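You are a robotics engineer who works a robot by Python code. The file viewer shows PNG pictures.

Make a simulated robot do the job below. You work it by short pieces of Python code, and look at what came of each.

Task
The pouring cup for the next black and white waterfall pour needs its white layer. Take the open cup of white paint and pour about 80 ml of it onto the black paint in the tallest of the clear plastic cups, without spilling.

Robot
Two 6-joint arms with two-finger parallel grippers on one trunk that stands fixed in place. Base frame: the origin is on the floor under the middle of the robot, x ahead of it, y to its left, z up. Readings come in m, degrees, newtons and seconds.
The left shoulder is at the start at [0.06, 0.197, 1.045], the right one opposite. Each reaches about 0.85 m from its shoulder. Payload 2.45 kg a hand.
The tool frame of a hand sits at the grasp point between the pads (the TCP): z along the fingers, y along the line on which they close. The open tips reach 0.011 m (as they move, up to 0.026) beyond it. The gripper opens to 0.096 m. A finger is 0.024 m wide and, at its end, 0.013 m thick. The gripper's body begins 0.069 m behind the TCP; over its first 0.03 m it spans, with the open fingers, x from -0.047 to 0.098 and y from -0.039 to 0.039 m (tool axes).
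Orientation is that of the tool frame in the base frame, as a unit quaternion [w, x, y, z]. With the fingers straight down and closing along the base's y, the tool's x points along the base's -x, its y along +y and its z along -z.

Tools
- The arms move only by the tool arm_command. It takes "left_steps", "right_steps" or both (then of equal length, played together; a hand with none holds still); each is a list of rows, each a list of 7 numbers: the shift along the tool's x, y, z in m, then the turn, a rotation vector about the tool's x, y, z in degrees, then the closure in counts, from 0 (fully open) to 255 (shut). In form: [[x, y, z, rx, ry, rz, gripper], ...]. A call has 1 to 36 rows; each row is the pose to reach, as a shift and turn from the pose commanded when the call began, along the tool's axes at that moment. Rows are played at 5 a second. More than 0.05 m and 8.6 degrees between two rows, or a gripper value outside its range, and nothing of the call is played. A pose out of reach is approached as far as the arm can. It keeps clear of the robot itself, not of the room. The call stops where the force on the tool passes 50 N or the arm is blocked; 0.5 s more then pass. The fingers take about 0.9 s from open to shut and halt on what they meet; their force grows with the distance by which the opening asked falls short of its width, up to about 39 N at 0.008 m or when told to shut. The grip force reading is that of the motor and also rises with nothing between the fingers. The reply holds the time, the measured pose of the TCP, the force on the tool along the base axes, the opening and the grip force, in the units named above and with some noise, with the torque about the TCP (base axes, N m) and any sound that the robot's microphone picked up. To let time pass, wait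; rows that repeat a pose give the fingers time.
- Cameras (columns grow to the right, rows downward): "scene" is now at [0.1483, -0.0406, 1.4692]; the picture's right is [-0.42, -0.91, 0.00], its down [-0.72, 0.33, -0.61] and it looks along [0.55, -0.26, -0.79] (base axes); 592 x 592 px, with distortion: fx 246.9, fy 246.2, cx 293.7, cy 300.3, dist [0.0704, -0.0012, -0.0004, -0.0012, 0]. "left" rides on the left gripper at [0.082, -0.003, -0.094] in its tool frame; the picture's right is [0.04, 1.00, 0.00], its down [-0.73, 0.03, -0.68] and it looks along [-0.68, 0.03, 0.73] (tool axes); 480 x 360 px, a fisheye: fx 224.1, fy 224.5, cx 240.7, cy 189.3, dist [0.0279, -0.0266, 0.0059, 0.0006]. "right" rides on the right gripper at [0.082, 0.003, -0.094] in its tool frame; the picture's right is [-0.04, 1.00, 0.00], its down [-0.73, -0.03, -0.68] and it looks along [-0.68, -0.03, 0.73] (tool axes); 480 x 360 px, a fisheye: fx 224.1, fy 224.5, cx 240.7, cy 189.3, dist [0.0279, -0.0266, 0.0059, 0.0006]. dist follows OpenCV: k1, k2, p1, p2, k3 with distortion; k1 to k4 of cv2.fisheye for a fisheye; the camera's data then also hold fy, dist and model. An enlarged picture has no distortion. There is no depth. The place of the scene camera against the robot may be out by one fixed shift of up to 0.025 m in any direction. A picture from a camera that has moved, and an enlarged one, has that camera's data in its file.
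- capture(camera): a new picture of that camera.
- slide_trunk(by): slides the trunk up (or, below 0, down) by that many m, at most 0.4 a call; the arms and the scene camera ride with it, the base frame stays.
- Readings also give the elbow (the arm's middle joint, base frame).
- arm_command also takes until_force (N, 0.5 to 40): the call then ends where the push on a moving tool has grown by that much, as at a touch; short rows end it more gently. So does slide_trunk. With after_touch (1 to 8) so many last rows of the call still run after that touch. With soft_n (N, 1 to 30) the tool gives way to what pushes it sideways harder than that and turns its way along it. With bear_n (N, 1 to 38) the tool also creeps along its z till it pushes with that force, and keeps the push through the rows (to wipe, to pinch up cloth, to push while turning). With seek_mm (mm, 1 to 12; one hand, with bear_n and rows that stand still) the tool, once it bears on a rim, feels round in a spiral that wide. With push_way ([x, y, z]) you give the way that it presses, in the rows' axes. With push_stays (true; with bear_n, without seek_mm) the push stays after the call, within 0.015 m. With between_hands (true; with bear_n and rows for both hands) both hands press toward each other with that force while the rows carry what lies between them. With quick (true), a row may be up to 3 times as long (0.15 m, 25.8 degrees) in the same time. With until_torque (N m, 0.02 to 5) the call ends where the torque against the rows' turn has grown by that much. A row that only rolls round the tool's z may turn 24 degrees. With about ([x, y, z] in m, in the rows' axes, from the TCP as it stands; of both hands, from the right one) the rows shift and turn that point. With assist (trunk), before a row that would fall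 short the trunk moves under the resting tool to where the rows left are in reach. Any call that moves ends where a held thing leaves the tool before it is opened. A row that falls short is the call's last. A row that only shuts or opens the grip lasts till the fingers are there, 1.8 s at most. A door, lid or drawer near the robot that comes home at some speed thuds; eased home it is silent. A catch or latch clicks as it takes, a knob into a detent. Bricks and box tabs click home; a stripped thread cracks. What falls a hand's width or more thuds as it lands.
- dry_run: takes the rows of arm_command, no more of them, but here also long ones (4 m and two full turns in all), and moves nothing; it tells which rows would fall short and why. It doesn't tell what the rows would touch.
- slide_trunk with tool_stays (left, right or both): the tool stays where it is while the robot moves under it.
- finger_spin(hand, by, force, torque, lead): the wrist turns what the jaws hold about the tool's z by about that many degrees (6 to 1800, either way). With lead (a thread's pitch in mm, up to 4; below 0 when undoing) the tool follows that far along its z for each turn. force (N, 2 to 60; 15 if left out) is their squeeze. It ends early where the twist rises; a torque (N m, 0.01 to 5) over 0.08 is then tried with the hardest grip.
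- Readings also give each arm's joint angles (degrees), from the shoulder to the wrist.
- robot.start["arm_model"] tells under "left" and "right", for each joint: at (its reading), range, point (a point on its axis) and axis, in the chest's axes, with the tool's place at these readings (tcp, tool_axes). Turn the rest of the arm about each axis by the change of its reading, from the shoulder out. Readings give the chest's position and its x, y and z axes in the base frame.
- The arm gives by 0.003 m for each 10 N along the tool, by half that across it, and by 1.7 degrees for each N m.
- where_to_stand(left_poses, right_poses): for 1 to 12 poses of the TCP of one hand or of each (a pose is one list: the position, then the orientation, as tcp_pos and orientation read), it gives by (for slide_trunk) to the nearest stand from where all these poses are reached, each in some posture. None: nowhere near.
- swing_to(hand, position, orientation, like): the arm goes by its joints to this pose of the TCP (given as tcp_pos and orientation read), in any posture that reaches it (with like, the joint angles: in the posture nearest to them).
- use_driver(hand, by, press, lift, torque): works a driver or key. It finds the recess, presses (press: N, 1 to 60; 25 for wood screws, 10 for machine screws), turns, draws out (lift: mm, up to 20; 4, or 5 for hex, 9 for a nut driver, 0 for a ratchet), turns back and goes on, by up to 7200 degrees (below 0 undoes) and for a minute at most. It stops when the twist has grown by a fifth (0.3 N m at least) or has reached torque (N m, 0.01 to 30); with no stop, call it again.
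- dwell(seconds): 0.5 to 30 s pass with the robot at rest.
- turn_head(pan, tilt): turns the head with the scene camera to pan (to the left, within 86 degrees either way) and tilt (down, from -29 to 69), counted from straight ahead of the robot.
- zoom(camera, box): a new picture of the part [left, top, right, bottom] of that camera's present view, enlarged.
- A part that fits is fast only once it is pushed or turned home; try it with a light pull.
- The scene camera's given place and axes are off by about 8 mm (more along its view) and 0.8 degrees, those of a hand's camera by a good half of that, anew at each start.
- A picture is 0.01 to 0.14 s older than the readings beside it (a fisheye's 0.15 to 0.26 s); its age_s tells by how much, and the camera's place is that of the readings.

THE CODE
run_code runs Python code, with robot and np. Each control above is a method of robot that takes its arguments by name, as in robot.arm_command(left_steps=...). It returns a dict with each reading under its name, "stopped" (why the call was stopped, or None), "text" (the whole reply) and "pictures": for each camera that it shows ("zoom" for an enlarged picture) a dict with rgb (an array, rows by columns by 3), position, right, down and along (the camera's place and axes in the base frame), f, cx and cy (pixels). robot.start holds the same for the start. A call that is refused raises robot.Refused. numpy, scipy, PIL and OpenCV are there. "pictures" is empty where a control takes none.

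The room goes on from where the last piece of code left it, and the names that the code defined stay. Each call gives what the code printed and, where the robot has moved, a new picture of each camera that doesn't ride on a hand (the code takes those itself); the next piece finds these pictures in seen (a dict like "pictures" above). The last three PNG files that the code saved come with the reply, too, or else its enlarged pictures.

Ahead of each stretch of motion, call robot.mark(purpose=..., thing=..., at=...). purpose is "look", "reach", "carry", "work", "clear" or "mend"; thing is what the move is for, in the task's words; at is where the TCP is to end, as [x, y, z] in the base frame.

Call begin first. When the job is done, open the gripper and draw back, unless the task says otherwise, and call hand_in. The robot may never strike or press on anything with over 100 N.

Request:
begin()

```text
The code runs in /workdir/runs/start0.
time: 0.0
left_tcp_pos: [0.4369, -0.0366, 1.2318]
left_orientation: [0.0, 0.001, 1.0, 0.0]
left_ft_force: [-0.1, -0.4, -0.4]
left_moment: [-0.01, -0.02, 0.03]
left_width: 0.0959
left_grasp_force: 0.0
left_joint angles: [-43.6, 39.6, 0.0, 44.0, -15.3, 109.8, 40.1]
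left_elbow: [0.234, 0.1223, 1.3221]
right_tcp_pos: [0.346, -0.3964, 1.2317]
right_orientation: [0.0, 0.0, 1.0, 0.0]
right_ft_force: [-0.3, -0.7, -0.3]
right_moment: [-0.02, 0.03, 0.01]
right_width: 0.0958
right_grasp_force: 0.1
right_joint angles: [9.3, -1.7, 0.0, 75.3, -20.2, 102.3, -14.4]
right_elbow: [0.0851, -0.3166, 1.3582]
trunk travel left (down, up): [-0.52, 0.07]
chest position: [-0.0, 0.0003, 1.0474]
chest axes: [[1.0, -0.0002, -0.0005], [0.0002, 1.0, 0.0], [0.0005, 0.0, 1.0]]
head pan, tilt: [-24.8, 52.3]
at 0 s; pictures: scene
```

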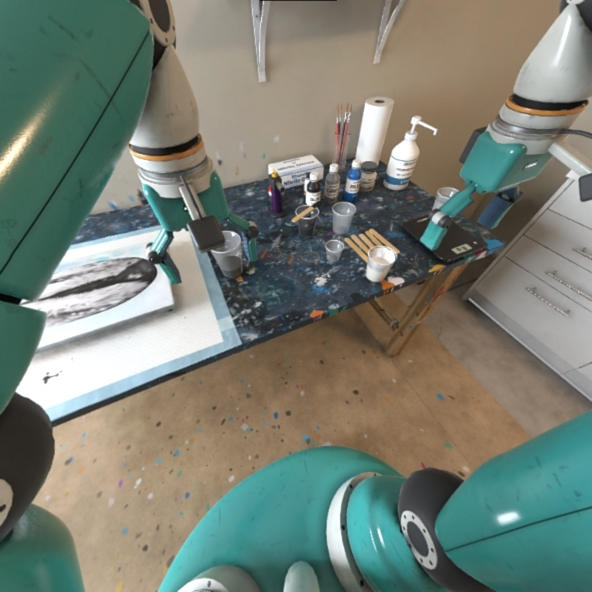

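```python
from PIL import Image
import cv2
print(robot.start.keys())
print(robot.start['text'])
print(robot.start['arm_model'])
def sv(p,name): Image.fromarray(p['rgb']).save(name)
z=robot.zoom(camera='scene',box=[190,140,430,330]); Z0=z['pictures']['zoom']; sv(Z0,'z0.png'); print({k:v for k,v in Z0.items() if k!='rgb'},Z0['rgb'].shape)
L0=robot.capture(camera='left')['pictures']['left']; sv(L0,'l0.png')
R0=robot.capture(camera='right')['pictures']['right']; sv(R0,'r0.png')
print({k:v for k,v in L0.items() if k!='rgb'})
print({k:v for k,v in R0.items() if k!='rgb'})
S0=robot.start['pictures']['scene']
print({k:v for k,v in S0.items() if k!='rgb'})
```

```text
dict_keys(['stopped', 'text', 'time', 'left_tcp_pos', 'left_orientation', 'left_ft_force', 'left_moment', 'left_width', 'left_grasp_force', 'left_joint angles', 'left_elbow', 'right_tcp_pos', 'right_orientation', 'right_ft_force', 'right_moment', 'right_width', 'right_grasp_force', 'right_joint angles', 'right_elbow', 'trunk travel left (down, up)', 'chest position', 'chest axes', 'head pan, tilt', 'pictures', 'arm_model'])
time: 0.0
left_tcp_pos: [0.4369, -0.0366, 1.2318]
left_orientation: [0.0, 0.001, 1.0, 0.0]
left_ft_force: [-0.1, -0.4, -0.4]
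left_moment: [-0.01, -0.02, 0.03]
left_width: 0.0959
left_grasp_force: 0.0
left_joint angles: [-43.6, 39.6, 0.0, 44.0, -15.3, 109.8, 40.1]
left_elbow: [0.234, 0.1223, 1.3221]
right_tcp_pos: [0.346, -0.3964, 1.2317]
right_orientation: [0.0, 0.0, 1.0, 0.0]
right_ft_force: [-0.3, -0.7, -0.3]
right_moment: [-0.02, 0.03, 0.01]
right_width: 0.0958
right_grasp_force: 0.1
right_joint angles: [9.3, -1.7, 0.0, 75.3, -20.2, 102.3, -14.4]
right_elbow: [0.0851, -0.3166, 1.3582]
trunk travel left (down, up): [-0.52, 0.07]
chest position: [-0.0, 0.0003, 1.0474]
chest axes: [[1.0, -0.0002, -0.0005], [0.0002, 1.0, 0.0], [0.0005, 0.0, 1.0]]
head pan, tilt: [-24.8, 52.3]
{'left': {'at': [-43.64, 39.62, 0.0, 44.01, -15.29, 109.83, 40.09], 'range': [[-129.0, 129.0], [-84.0, 118.0], [0.0, 0.0], [2.0, 147.0], [-164.0, 164.0], [-115.0, 115.0], [-172.0, 172.0]], 'point': [[0.0596, 0.143, -0.15], [0.0595, 0.1972, -0.0015], [0.1058, 0.1822, 0.0864], [0.2337, 0.1218, 0.2766], [0.2965, 0.0811, 0.3398], [0.4359, -0.0365, 0.4057], [0.436, -0.0365, 0.3357]], 'axis': [[-0.0004, 0.3429, 0.9394], [0.6902, 0.6798, -0.2479], [0.0, 0.0, 0.0], [0.6902, 0.6798, -0.2479], [-0.7191, 0.6062, -0.3398], [0.6445, 0.7646, 0.0002], [-0.0006, 0.0003, 1.0]], 'slides': [False, False, False, False, False, False, False], 'tcp': [0.4361, -0.0365, 0.1841], 'tool_axes': [[-1.0, 0.0006, -0.0006], [0.0006, 1.0, -0.0003], [0.0006, -0.0003, -1.0]]}, 'right': {'at': [9.32, -1.72, 0.0, 75.27, -20.24, 102.28, -14.37], 'range': [[-129.0, 129.0], [-84.0, 118.0], [0.0, 0.0], [2.0, 147.0], [-164.0, 164.0], [-115.0, 115.0], [-172.0, 172.0]], 'point': [[0.0596, -0.1429, -0.15], [0.0595, -0.1972, -0.0015], [0.0565, -0.2311, 0.093], [0.0845, -0.3161, 0.3125], [0.1609, -0.3485, 0.3645], [0.3445, -0.3956, 0.4058], [0.3445, -0.3956, 0.3358]],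 'axis': [[0.0004, 0.3429, -0.9394], [0.1618, 0.927, 0.3384], [0.0, 0.0, 0.0], [0.1618, 0.927, 0.3384], [0.9464, -0.243, 0.2131], [0.2486, 0.9686, 0.0004], [0.0005, 0.0003, -1.0]], 'slides': [False, False, False, False, False, False, False], 'tcp': [0.3446, -0.3955, 0.1842], 'tool_axes': [[-1.0, 0.0004, -0.0005], [0.0004, 1.0, 0.0003], [0.0005, 0.0003, -1.0]]}}
{'position': array([ 0.1483, -0.0406,  1.4692]), 'right': array([-4.194e-01, -9.078e-01,  2.000e-04]), 'down': array([-0.7186,  0.3319, -0.6111]), 'along': array([ 0.5547, -0.2564, -0.7915]), 'f': 619.8, 'cx': 256.4, 'cy': 454.6, 'age_s': 0.042} (592, 592, 3)
{'position': array([ 0.3546, -0.0394,  1.3256]), 'right': array([-0.0393,  0.9992, -0.0014]), 'down': array([0.7349, 0.03  , 0.6775]), 'along': array([ 0.677 ,  0.0256, -0.7355]), 'f': 224.1, 'cx': 240.7, 'cy': 189.3, 'fy': 224.5, 'dist': array([ 0.0279, -0.0266,  0.0059,  0.0006]), 'model': 'fisheye', 'age_s': 0.239}
{'position': array([ 0.2636, -0.3922,  1.3263]), 'right': array([ 4.200e-02,  9.991e-01, -1.000e-04]), 'down': array([ 0.7337, -0.0308,  0.6787]), 'along': array([ 0.6781, -0.0286, -0.7344]), 'f': 224.1, 'cx': 240.7, 'cy': 189.3, 'fy': 224.5, 'dist': array([ 0.0279, -0.0266,  0.0059,  0.0006]), 'model': 'fisheye', 'age_s': 0.183}
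{'position': array([ 0.1483, -0.0406,  1.4692]), 'right': array([-4.194e-01, -9.078e-01,  2.000e-04]), 'down': array([-0.7186,  0.3319, -0.6111]), 'along': array([ 0.5547, -0.2564, -0.7915]), 'f': 246.9, 'cx': 293.7, 'cy': 300.3, 'fy': 246.2, 'dist': array([ 0.0704, -0.0012, -0.0004, -0.0012,  0.    ]), 'model': 'radial', 'age_s': 0.042}
at 0 s; pictures: z0.png, l0.png, r0.png
```

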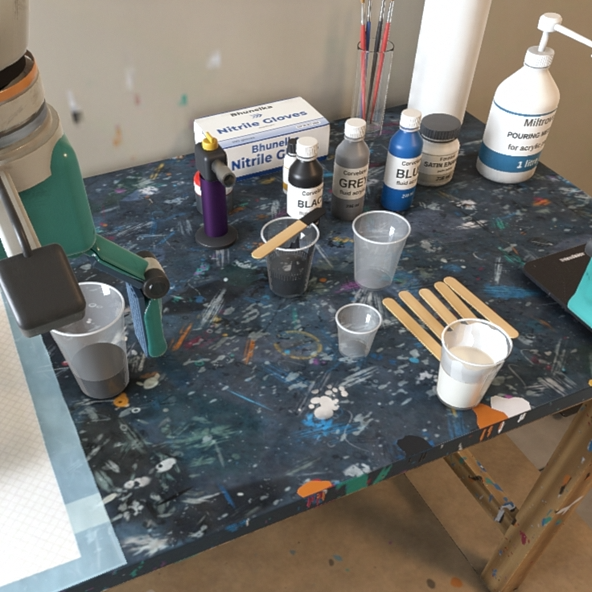

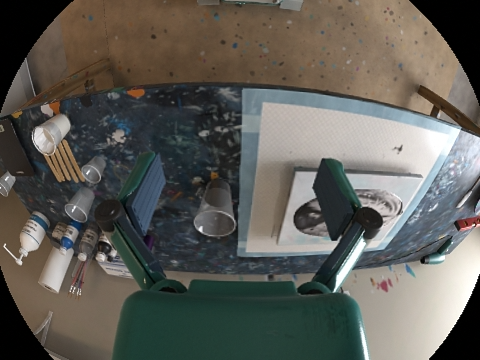

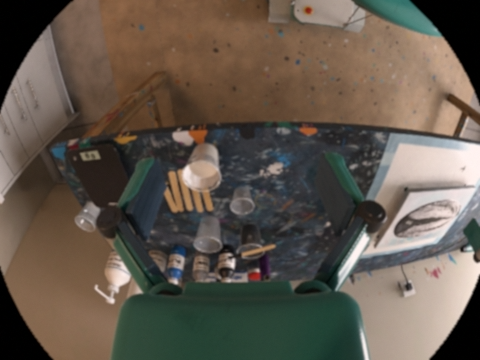

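```python
def zm(cam,box,name=None):
    p=robot.zoom(camera=cam,box=box)['pictures']['zoom']
    if name: sv(p,name)
    print(name,{k:v for k,v in p.items() if k!='rgb'},p['rgb'].shape)
    return p
ZT=zm('scene',[195,220,265,290],'a.png')
ZW=zm('scene',[350,235,410,295],'b.png')
ZO=zm('scene',[400,170,510,280],'c.png')
```

```text
a.png {'position': array([ 0.1483, -0.0406,  1.4692]), 'right': array([-4.194e-01, -9.078e-01,  2.000e-04]), 'down': array([-0.7186,  0.3319, -0.6111]), 'along': array([ 0.5547, -0.2564, -0.7915]), 'f': 2100.9, 'cx': 831.4, 'cy': 678.9, 'age_s': 0.042} (592, 592, 3)
b.png {'position': array([ 0.1483, -0.0406,  1.4692]), 'right': array([-4.194e-01, -9.078e-01,  2.000e-04]), 'down': array([-0.7186,  0.3319, -0.6111]), 'along': array([ 0.5547, -0.2564, -0.7915]), 'f': 2447.1, 'cx': -549.6, 'cy': 643.3, 'age_s': 0.042} (592, 592, 3)
c.png {'position': array([ 0.1483, -0.0406,  1.4692]), 'right': array([-4.194e-01, -9.078e-01,  2.000e-04]), 'down': array([-0.7186,  0.3319, -0.6111]), 'along': array([ 0.5547, -0.2564, -0.7915]), 'f': 1360.4, 'cx': -558.4, 'cy': 698.7, 'age_s': 0.042} (592, 592, 3)
at 0 s; pictures: a.png, b.png, c.png
```

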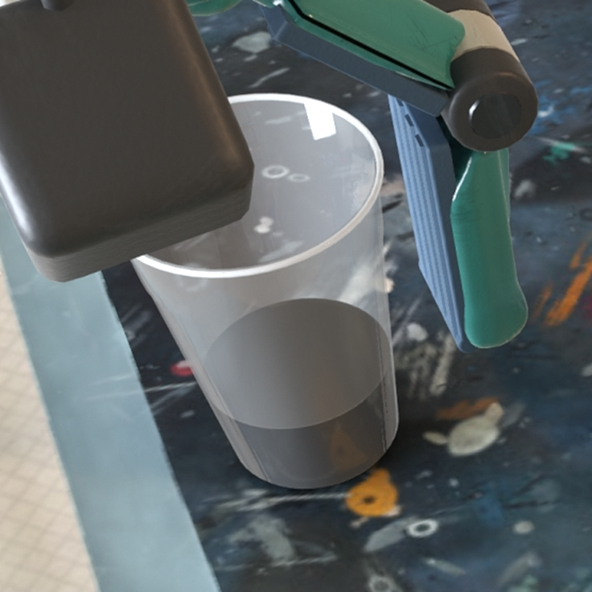

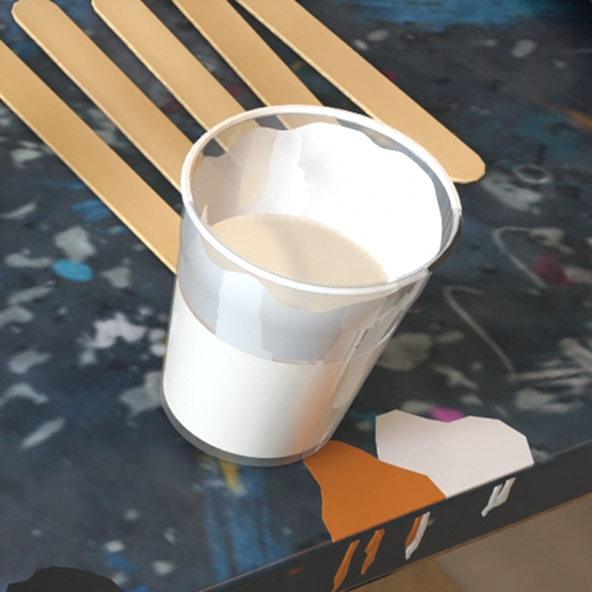

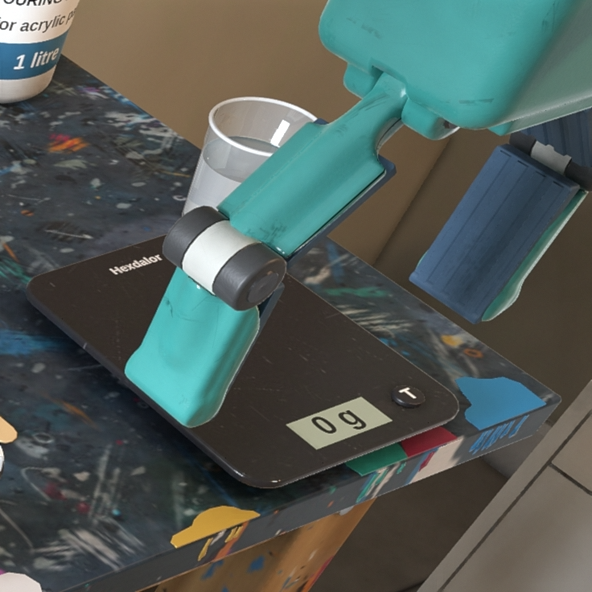

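```python
LT=zm('left',[170,170,260,245],'a.png')
LW=zm('left',[15,100,95,165],'b.png')
RW=zm('right',[160,135,245,200],'c.png')
```

```text
a.png {'position': array([ 0.3546, -0.0394,  1.3256]), 'right': array([-0.0393,  0.9992, -0.0014]), 'down': array([0.7349, 0.03  , 0.6775]), 'along': array([ 0.677 ,  0.0256, -0.7355]), 'f': 1142.2, 'cx': 379.1, 'cy': 141.4, 'age_s': 0.239} (480, 480, 3)
b.png {'position': array([ 0.3546, -0.0394,  1.3256]), 'right': array([-0.0393,  0.9992, -0.0014]), 'down': array([0.7349, 0.03  , 0.6775]), 'along': array([ 0.677 ,  0.0256, -0.7355]), 'f': 497.1, 'cx': 855.8, 'cy': 440.1, 'age_s': 0.239} (480, 480, 3)
c.png {'position': array([ 0.2636, -0.3922,  1.3263]), 'right': array([ 4.200e-02,  9.991e-01, -1.000e-04]), 'down': array([ 0.7337, -0.0308,  0.6787]), 'along': array([ 0.6781, -0.0286, -0.7344]), 'f': 1192.9, 'cx': 456.5, 'cy': 363.6, 'age_s': 0.183} (480, 480, 3)
at 0 s; pictures: a.png, b.png, c.png
```

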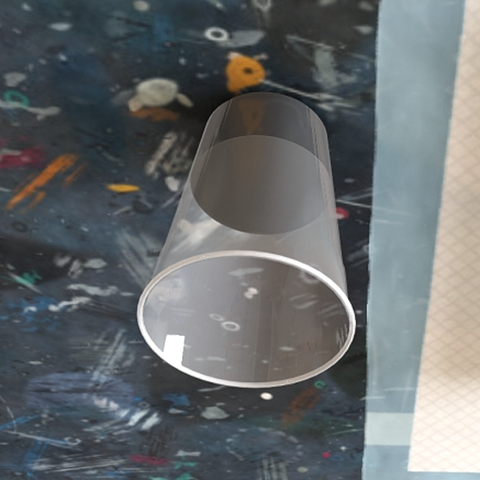

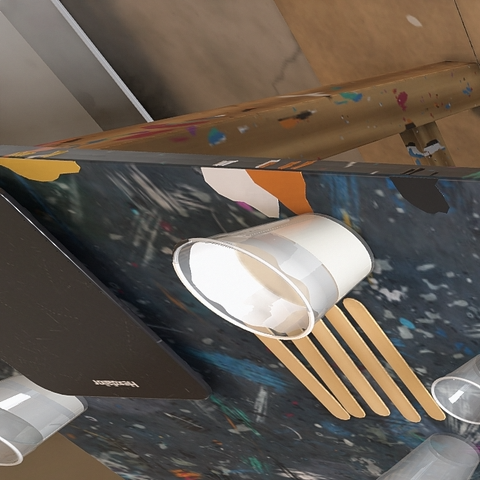

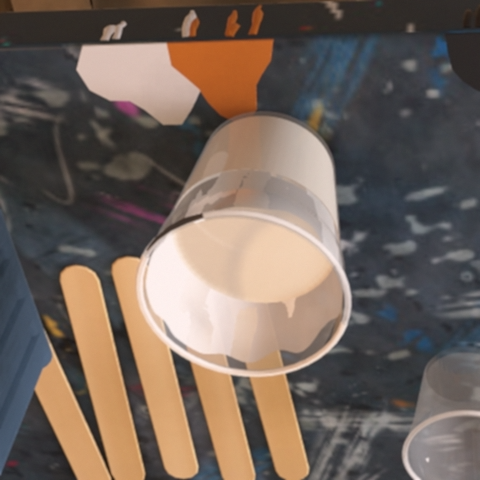

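```python
from scipy.optimize import least_squares
from scipy.spatial.transform import Rotation as Rot
def ray(p,u,v):
    d=p['along']+p['right']*(u-p['cx'])/p['f']+p['down']*(v-p['cy'])/p.get('fy',p['f'])
    return np.array(p['position']),d/np.linalg.norm(d)
def proj(p,X):
    X=np.atleast_2d(X)-p['position']
    z=X@p['along']
    return np.c_[p['cx']+p['f']*(X@p['right'])/z,p['cy']+p['f']*(X@p['down'])/z]
def tri(obs):
    A=np.zeros((3,3));b=np.zeros(3);rs=[ray(*o) for o in obs]
    for o,d in rs:
        M=np.eye(3)-np.outer(d,d);A+=M;b+=M@o
    X=np.linalg.solve(A,b)
    return X,[round(float(np.linalg.norm(np.cross(X-o,d))),4) for o,d in rs]
def onz(p,u,v,z):
    o,d=ray(p,u,v);return o+d*(z-o[2])/d[2]
np.set_printoptions(precision=4,suppress=True)
print('orange dot',tri([(ZT,368,498),(LT,247,71)]))
print('ring',tri([(ZT,423,528),(LT,216,34)]))
print('pink',tri([(ZW,450,416),(RW,127,108),(LW,243,206)]))
print('corner white',tri([(ZW,396,410),(RW,183,124),(LW,278,217)]))
print('corner orange',tri([(ZW,332,541),(RW,273,40),(LW,304,171)]))
print('corner orange hands only',tri([(RW,273,40),(LW,304,171)]))
print('white rim c',tri([(ZW,321,199),(RW,244,293),(LW,244,289)]))
print('tall rim c',tri([(ZT,250,185),(LT,246,318)]))
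RT=zm('right',[290,150,400,260],'a.png')
RA=zm('right',[150,110,400,290],'b.png')
LA=zm('left',[60,80,280,270],'c.png')
```

```text
orange dot (array([ 0.7673, -0.1068,  0.8229]), [0.0079, 0.0079])
ring (array([ 0.7494, -0.1239,  0.8137]), [0.0076, 0.0076])
pink (array([ 0.5047, -0.5402,  0.9003]), [0.0124, 0.0064, 0.0068])
corner white (array([ 0.5113, -0.5189,  0.9034]), [0.0153, 0.0069, 0.0096])
corner orange (array([ 0.4787, -0.4767,  0.8969]), [0.0116, 0.0063, 0.007])
corner orange hands only (array([ 0.4839, -0.4735,  0.8929]), [0.0025, 0.0025])
white rim c (array([ 0.5336, -0.4848,  0.9872]), [0.0102, 0.005, 0.0064])
tall rim c (array([ 1.4279, -0.1616,  0.4782]), [0.0067, 0.0067])
a.png {'position': array([ 0.2636, -0.3922,  1.3263]), 'right': array([ 0.042 ,  0.9991, -0.0001]), 'down': array([ 0.7337, -0.0308,  0.6787]), 'along': array([ 0.6781, -0.0286, -0.7344]), 'f': 722.1, 'cx': -161.7, 'cy': 174.3, 'age_s': 0.183} (480, 480, 3)
b.png {'position': array([ 0.2636, -0.3922,  1.3263]), 'right': array([ 0.042 ,  0.9991, -0.0001]), 'down': array([ 0.7337, -0.0308,  0.6787]), 'along': array([ 0.6781, -0.0286, -0.7344]), 'f': 345.5, 'cx': 158.1, 'cy': 215.5, 'age_s': 0.183} (480, 480, 3)
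c.png {'position': array([ 0.3546, -0.0394,  1.3256]), 'right': array([-0.0393,  0.9992, -0.0014]), 'down': array([0.7349, 0.03  , 0.6775]), 'along': array([ 0.677 ,  0.0256, -0.7355]), 'f': 355.7, 'cx': 411.8, 'cy': 277.4, 'age_s': 0.239} (480, 480, 3)
at 0 s; pictures: a.png, b.png, c.png
```

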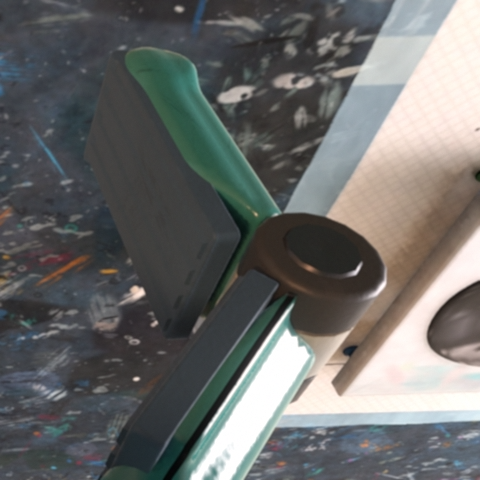

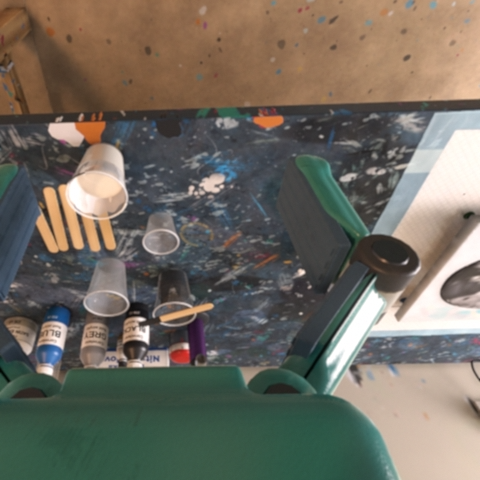

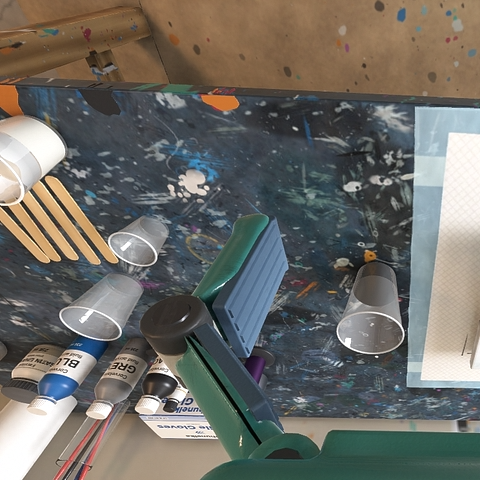

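```python
def zq(cam,box): return robot.zoom(camera=cam,box=box)['pictures']['zoom']
tiles={'scene':[zq('scene',[x,y,x+110,y+110]) for x in (110,200,290,380) for y in (170,260)],
       'left':[zq('left',[x,y,x+100,y+100]) for x in (10,90,170,250) for y in (75,160)],
       'right':[zq('right',[x,y,x+100,y+100]) for x in (100,180,260,340) for y in (110,190)]}
res=0.001
xs=np.arange(0.95,0.44,-res); ys=np.arange(0.15,-0.75,-res)
def ortho(tl,z):
    G=np.stack(np.meshgrid(xs,ys,indexing='ij'),-1).reshape(-1,2);G=np.c_[G,np.full(len(G),z)]
    out=np.zeros((len(xs),len(ys),3),np.uint8);best=np.zeros((len(xs),len(ys)))
    for p in tl:
        uv=proj(p,G).reshape(len(xs),len(ys),2).astype(np.float32)
        h,w=p['rgb'].shape[:2]
        m=np.minimum(np.minimum(uv[...,0],w-1-uv[...,0]),np.minimum(uv[...,1],h-1-uv[...,1]))
        im=cv2.remap(p['rgb'],uv[...,0],uv[...,1],cv2.INTER_LINEAR)
        k=m>best;out[k]=im[k];best[k]=m[k]
    return out
O={k:ortho(v,0.895) for k,v in tiles.items()}
for k,n in zip(O,'abc'): Image.fromarray(O[k]).save(n+'.png')
```

```text
at 0 s; pictures: a.png, b.png, c.png
```

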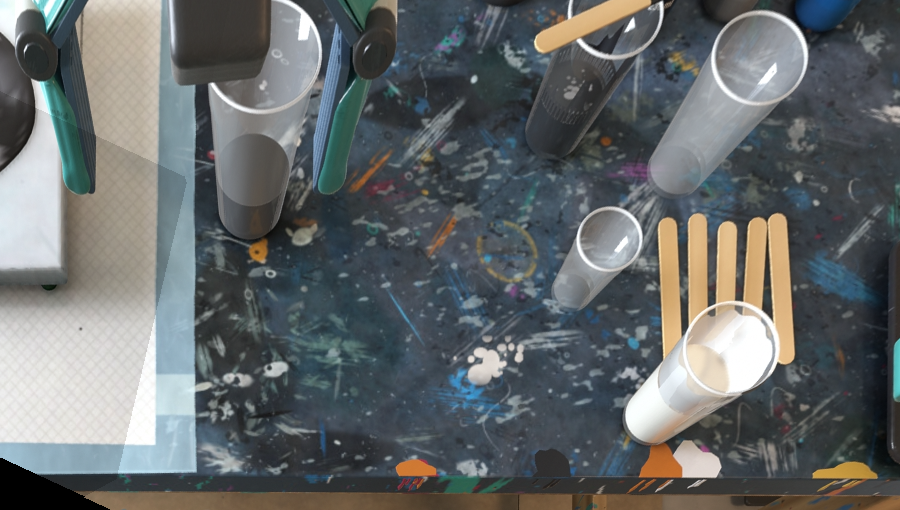

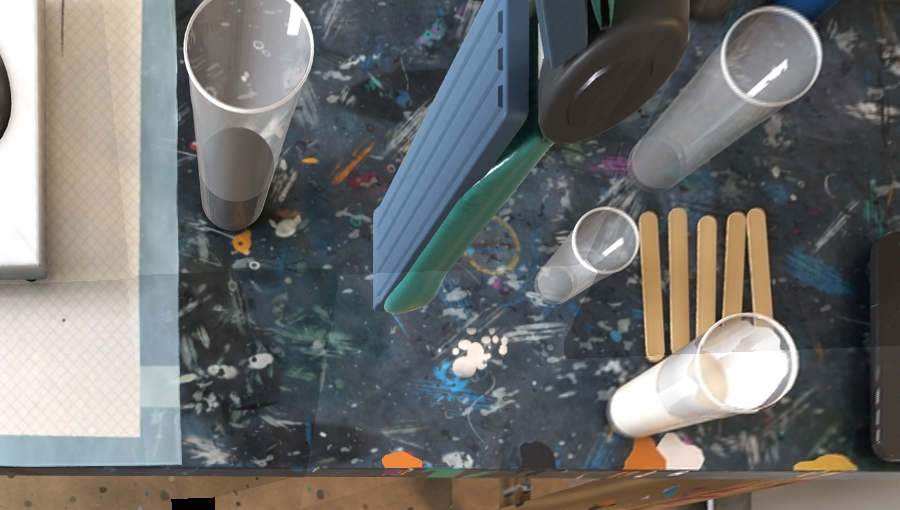

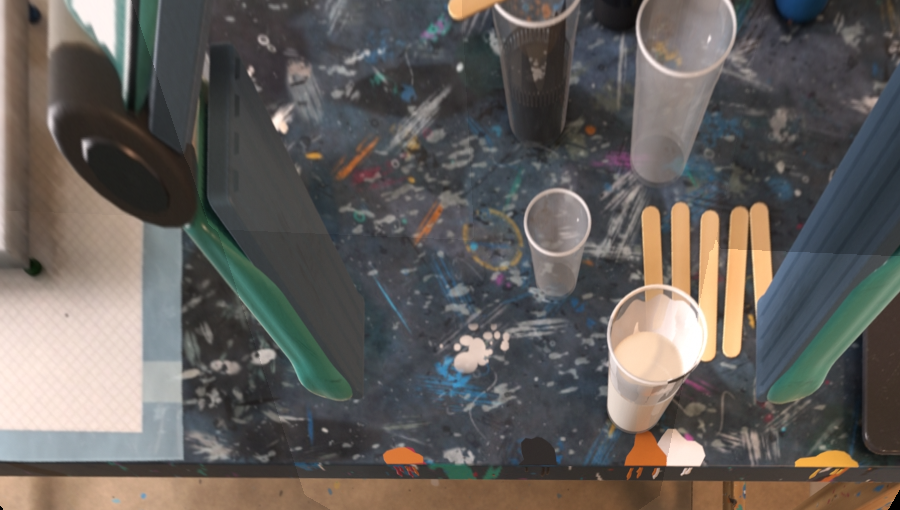

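```python
def g(im):
    x=cv2.cvtColor(im,cv2.COLOR_RGB2GRAY).astype(np.float32)
    return cv2.GaussianBlur(x,(0,0),1.0)-cv2.GaussianBlur(x,(0,0),8)
def match(A,B,i,j,h=18,s=28):
    if i-h-s<0 or j-h-s<0 or i+h+s>=A.shape[0] or j+h+s>=A.shape[1]: return None
    T=A[i-h:i+h+1,j-h:j+h+1]
    if T.std()<3: return None
    r=cv2.matchTemplate(B[i-h-s:i+h+s+1,j-h-s:j+h+s+1],T,cv2.TM_CCOEFF_NORMED)
    a,b=np.unravel_index(r.argmax(),r.shape)
    if r[a,b]<0.85 or a in(0,2*s) or b in(0,2*s): return None
    r2=r.copy();r2[max(0,a-4):a+5,max(0,b-4):b+5]=0
    if r2.max()>r[a,b]-0.15: return None
    da=0.5*(r[a-1,b]-r[a+1,b])/(r[a-1,b]-2*r[a,b]+r[a+1,b]);db=0.5*(r[a,b-1]-r[a,b+1])/(r[a,b-1]-2*r[a,b]+r[a,b+1])
    return i+a-s+da,j+b-s+db
Gs={k:g(v) for k,v in O.items()}
def W(i,j): return np.array([0.95-i*res,0.15-j*res,0.895])
pairs=[]
for a,b in [('scene','left'),('scene','right'),('left','right')]:
    n=0
    for i in range(50,460,18):
        for j in range(50,850,18):
            m=match(Gs[a],Gs[b],i,j)
            if m: pairs.append((a,W(i,j),b,W(*m)));n+=1
    print(a,b,n)
cams={'scene':S0,'left':L0,'right':R0};names=list(cams)
def hit(c,X,par,z):
    k=names.index(c);o=cams[c]['position'];d=Rot.from_rotvec(par[6*k+3:6*k+6]).apply(X-o);o=o+par[6*k:6*k+3]
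    return (o+d*((z-o[2])/d[...,2])[...,None])[...,:2]
grp={}
for a,Xa,b,Xb in pairs: grp.setdefault((a,b),[]).append((Xa,Xb))
grp={k:np.array(v) for k,v in grp.items()}
sig=np.r_[[0.013]*3,[np.radians(0.5)]*3,[0.003]*3,[np.radians(0.3)]*3,[0.003]*3,[np.radians(0.3)]*3]
def rs(x):
    r=[((hit(a,v[:,0],x,x[18])-hit(b,v[:,1],x,x[18]))/0.0007).ravel() for (a,b),v in grp.items()]
    return np.r_[np.concatenate(r),x[:18]/sig]
sol=least_squares(rs,np.r_[np.zeros(18),0.895],loss='soft_l1',x_scale=0.01)
par=sol.x;print(par[:18].reshape(3,6),par[18],np.median(np.abs(sol.fun))*0.7)
print(np.sqrt(np.diag(np.linalg.inv(sol.jac.T@sol.jac))))
```

```text
scene left 385
scene right 355
left right 279
[[ 0.1162 -0.0053 -0.1391  0.0062  0.0006  0.0021]
 [-0.0849 -0.0067  0.0007 -0.0014 -0.0018 -0.0014]
 [ 0.0036  0.3368  0.      0.0002  0.0007  0.0005]] 1.3149902362742536 0.009607483951835222
[0.0061 0.009  0.0032 0.0071 0.0066 0.0058 0.0061 0.009  0.0022 0.0046
 0.005  0.0044 0.0059 0.0107 0.0022 0.0044 0.0047 0.0043 0.0072]
at 0 s; pictures: none, as the robot has not moved
```

```python
def rs(x):
    sc=(1.3259+(x[8]+x[14])/2-x[18])/0.43
    r=[((hit(a,v[:,0],x,x[18])-hit(b,v[:,1],x,x[18]))/0.001/sc).ravel() for (a,b),v in grp.items()]
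    r=np.concatenate(r); r=np.sign(r)*np.sqrt(2*(np.sqrt(1+r*r)-1))
    return np.r_[r,x[:18]/sig]
sol=least_squares(rs,np.r_[np.zeros(18),0.895],x_scale=0.01)
par=sol.x;print(par[:18].reshape(3,6),par[18],np.median(np.abs(sol.fun)))
print(np.sqrt(np.diag(np.linalg.inv(sol.jac.T@sol.jac))))
```

```text
[[ 0.0076  0.0033  0.0044  0.0162 -0.0039  0.0072]
 [ 0.0011 -0.0004  0.0002  0.002  -0.0078 -0.0015]
 [-0.0015  0.0003 -0.0004  0.0046 -0.0042  0.0017]] 0.8973981725437541 0.12068519748589016
[0.0028 0.0029 0.0027 0.001  0.0008 0.0033 0.0022 0.0029 0.0021 0.0009
 0.0008 0.0033 0.0022 0.0029 0.0021 0.001  0.0007 0.0033 0.0053]
at 0 s; pictures: none, as the robot has not moved
```

```python
ZTAB=par[18]
def cor(p,c):
    k=names.index(c);R=Rot.from_rotvec(par[6*k+3:6*k+6]);q=dict(p)
    q['position']=p['position']+par[6*k:6*k+3]
    for a in('right','down','along'): q[a]=R.apply(p[a])
    return q
cZT,cZW,cLT,cLW,cRW=cor(ZT,'scene'),cor(ZW,'scene'),cor(LT,'left'),cor(LW,'left'),cor(RW,'right')
th=np.linspace(0,2*np.pi,721)
def circ(x,y,z,r): return np.c_[x+r*np.cos(th),y+r*np.sin(th),np.full(len(th),z)]
def cres(p,pts,x,y,z,r):
    out=[]
    for u,v in pts:
        X=onz(p,u,v,z);out.append(np.hypot(X[0]-x,X[1]-y)-r)
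    return np.array(out)*1000
Trim=[(cZT,[(230,97),(275,93),(330,103),(370,135),(383,170),(370,210),(330,245),(280,267),(215,277),(170,273),(135,259)]),
      (cLT,[(137,312),(160,272),(240,250),(320,275),(356,328),(330,367),(255,387),(175,367)])]
Tliq=[(cZT,[(205,365),(240,320),(305,298),(360,308),(380,385),(330,418),(275,429),(225,415)]),(cLT,[(190,180),(260,135),(333,188),(265,235)])]
Tbot=[(cZT,[(245,465),(300,488),(360,474),(398,425)]),(cLT,[(262,92),(207,122),(325,125)])]
Wrim=[(cZW,[(181,180),(205,135),(300,104),(390,126),(445,170),(462,215),(430,270),(340,295),(260,278),(200,233)]),
      (cRW,[(137,280),(165,232),(235,208),(310,232),(352,305),(325,355),(255,377),(175,350)]),
      (cLW,[(173,259),(205,238),(270,262),(314,318),(287,340),(225,317)])]
Wbot=[(cZW,[(162,400),(190,442),(260,466),(310,457)]),(cRW,[(268,112),(225,123),(320,135)]),(cLW,[(320,213),(355,230),(374,262)])]
Wliq=[(cZW,[(182,295),(215,333),(265,358),(320,364),(365,355),(225,220),(275,213),(330,229),(375,260)]),(cRW,[(205,178),(255,170),(305,187),(275,302),(215,289),(320,281)])]
def fitcup(rim,bot,liq,x0):
    def f(x):
        return np.concatenate([cres(p,q,x[0],x[1],ZTAB+x[2],x[3]) for p,q in rim]+[cres(p,q,x[0],x[1],ZTAB,x[4]) for p,q in bot]+[cres(p,q,x[0],x[1],ZTAB+x[5],x[6]) for p,q in liq])
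    s=least_squares(f,x0,x_scale=0.01);print(s.x,np.round(s.fun,1));return s.x
T=fitcup(Trim,Tbot,Tliq,[0.75,-0.09,0.13,0.045,0.03,0.04,0.035])
Wc=fitcup(Wrim,Wbot,Wliq,[0.54,-0.48,0.09,0.038,0.027,0.05,0.032])
def over(p,curves,k=2):
    im=cv2.resize(p['rgb'],None,fx=k,fy=k,interpolation=cv2.INTER_CUBIC)
    for c in curves:
        for u,v in proj(p,c[::8]): cv2.circle(im,(int(round((u+.5)*k-.5)),int(round((v+.5)*k-.5))),1,(255,0,0),-1)
    return im
def cc(x): return [circ(x[0],x[1],ZTAB+x[2],x[3]),circ(x[0],x[1],ZTAB,x[4]),circ(x[0],x[1],ZTAB+x[5],x[6])]
Image.fromarray(over(cZW,cc(Wc))).save('a.png')
Image.fromarray(np.hstack([over(cRW,cc(Wc)),over(cLW,cc(Wc))])).save('b.png')
Image.fromarray(np.hstack([over(cZT,cc(T))[100:1060],over(cLT,cc(T))])).save('c.png')
```

```text
[ 0.7562 -0.0825  0.1186  0.0476  0.0312  0.0349  0.0345] [-0.2  0.3  0.4 -0.9 -0.2  0.4  0.1 -0.   0.1  0.5  0.3 -0.4  0.1  0.4
 -1.3  0.3  0.3  0.1 -0.1 -0.7 -0.2  0.3  0.1 -0.1 -0.1  0.6 -0.9 -0.9
  0.1  0.3  0.6 -0.8 -0.   0.1 -0.   0.   0.8  0.7]
[ 0.5425 -0.4804  0.0875  0.0401  0.0265  0.0514  0.0322] [-1.  -1.1  1.   1.2  0.7  0.2 -0.6  0.2  0.4 -0.5 -0.8 -1.3  0.4  0.1
 -0.2  0.1  0.8 -0.2 -0.7 -0.4  2.  -0.1  0.6 -0.9 -0.4 -0.6 -0.2  1.1
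 -0.7 -0.1  0.2  0.1  0.5 -0.1 -0.1 -0.8 -0.3  0.   1.2  0.2  0.6 -0.9
 -0.8  0.4 -0.1  0.1  0.7  0.1 -0.3]
at 0 s; pictures: a.png, b.png
```

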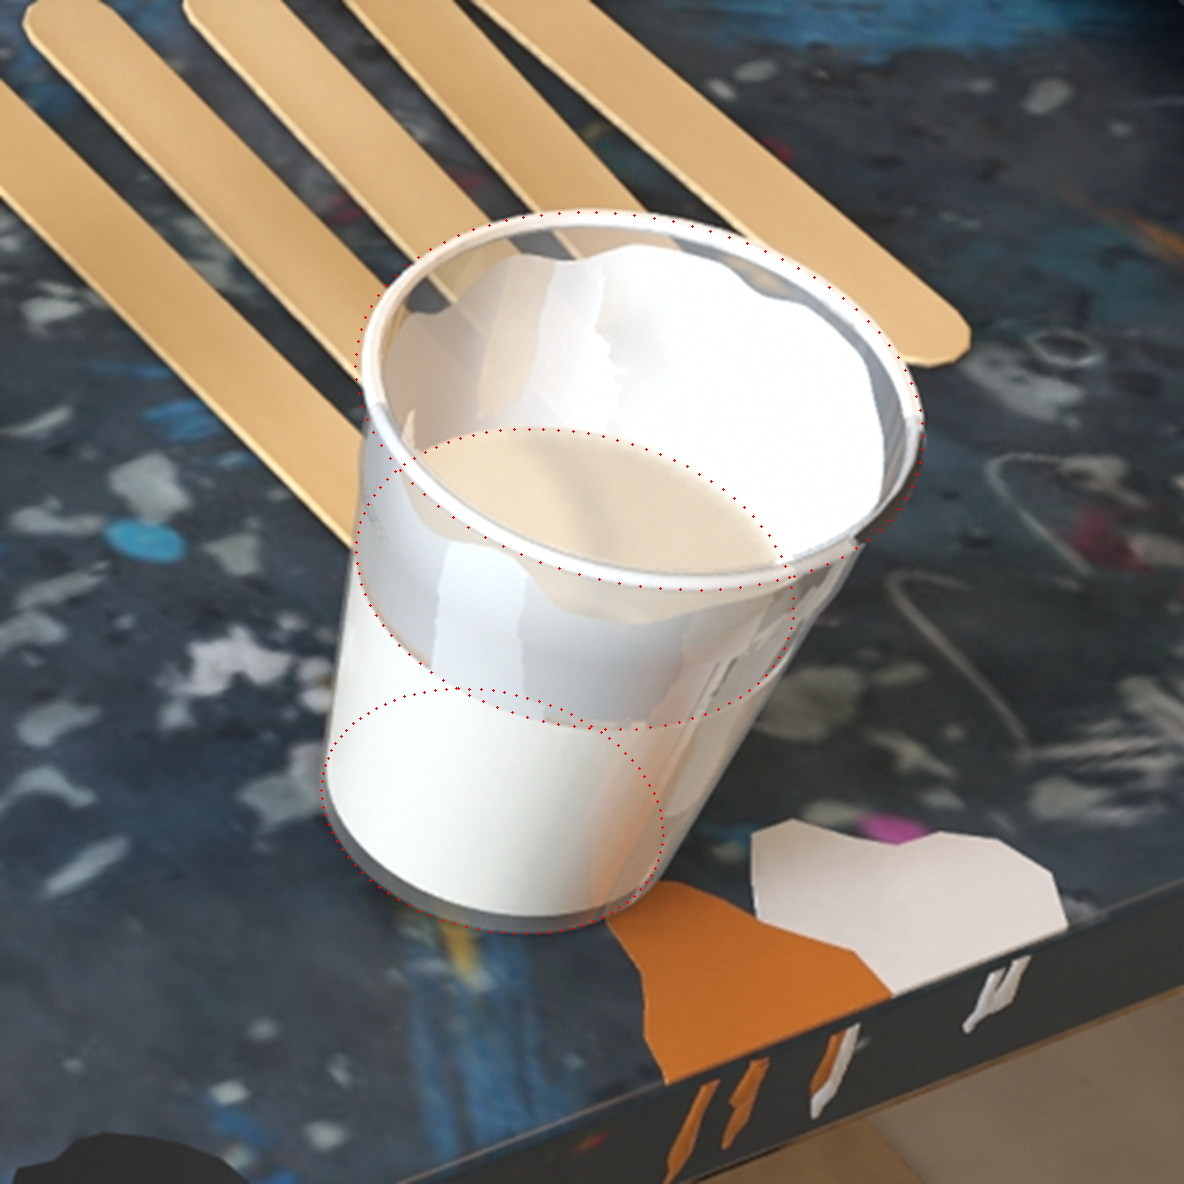

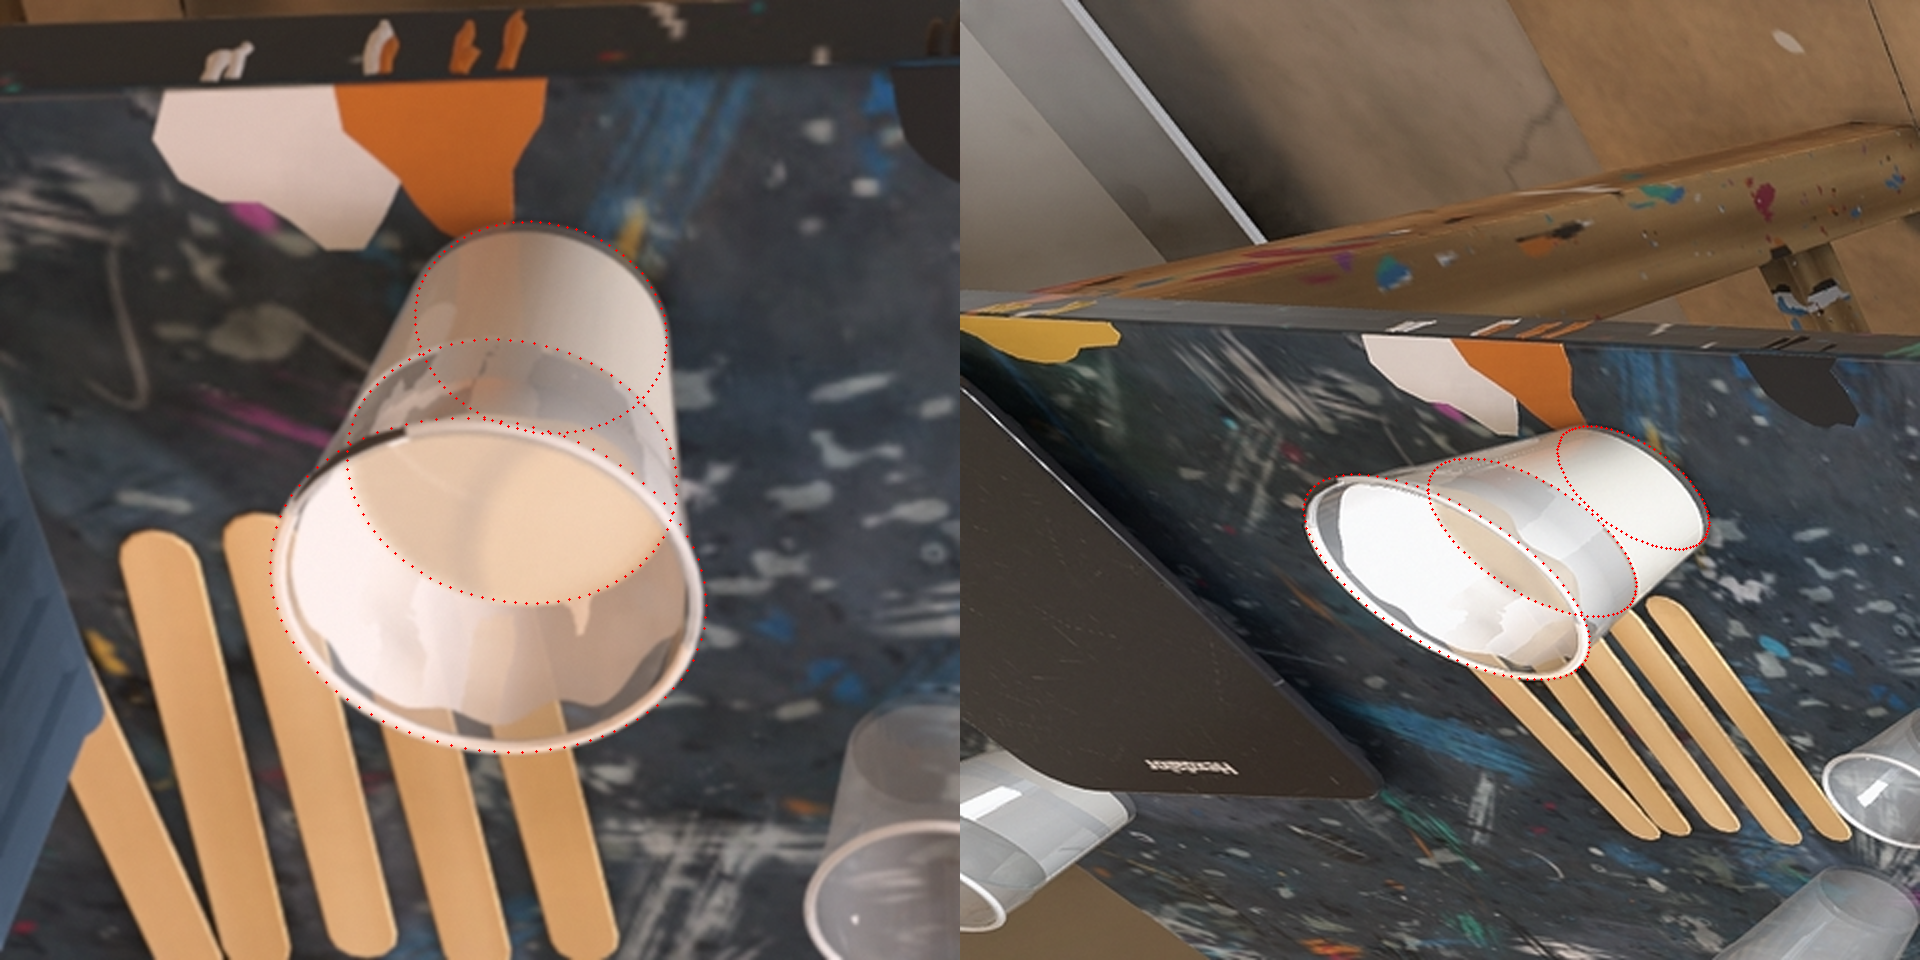

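```python
ZM=zm('scene',[285,190,365,270],'a.png')
RM=zm('right',[185,180,280,270],'b.png')
RX=zm('right',[65,190,115,240],'d.png')
```

```text
a.png {'position': array([ 0.1483, -0.0406,  1.4692]), 'right': array([-0.4194, -0.9078,  0.0002]), 'down': array([-0.7186,  0.3319, -0.6111]), 'along': array([ 0.5547, -0.2564, -0.7915]), 'f': 1837.1, 'cx': 64.7, 'cy': 813.8, 'age_s': 0.042} (592, 592, 3)
b.png {'position': array([ 0.2636, -0.3922,  1.3263]), 'right': array([ 0.042 ,  0.9991, -0.0001]), 'down': array([ 0.7337, -0.0308,  0.6787]), 'along': array([ 0.6781, -0.0286, -0.7344]), 'f': 1068.8, 'cx': 282.7, 'cy': 58.1, 'age_s': 0.183} (480, 480, 3)
d.png {'position': array([ 0.2636, -0.3922,  1.3263]), 'right': array([ 0.042 ,  0.9991, -0.0001]), 'down': array([ 0.7337, -0.0308,  0.6787]), 'along': array([ 0.6781, -0.0286, -0.7344]), 'f': 1250.2, 'cx': 1259.6, 'cy': 56.4, 'age_s': 0.183} (480, 480, 3)
at 0 s; pictures: a.png, b.png, d.png
```

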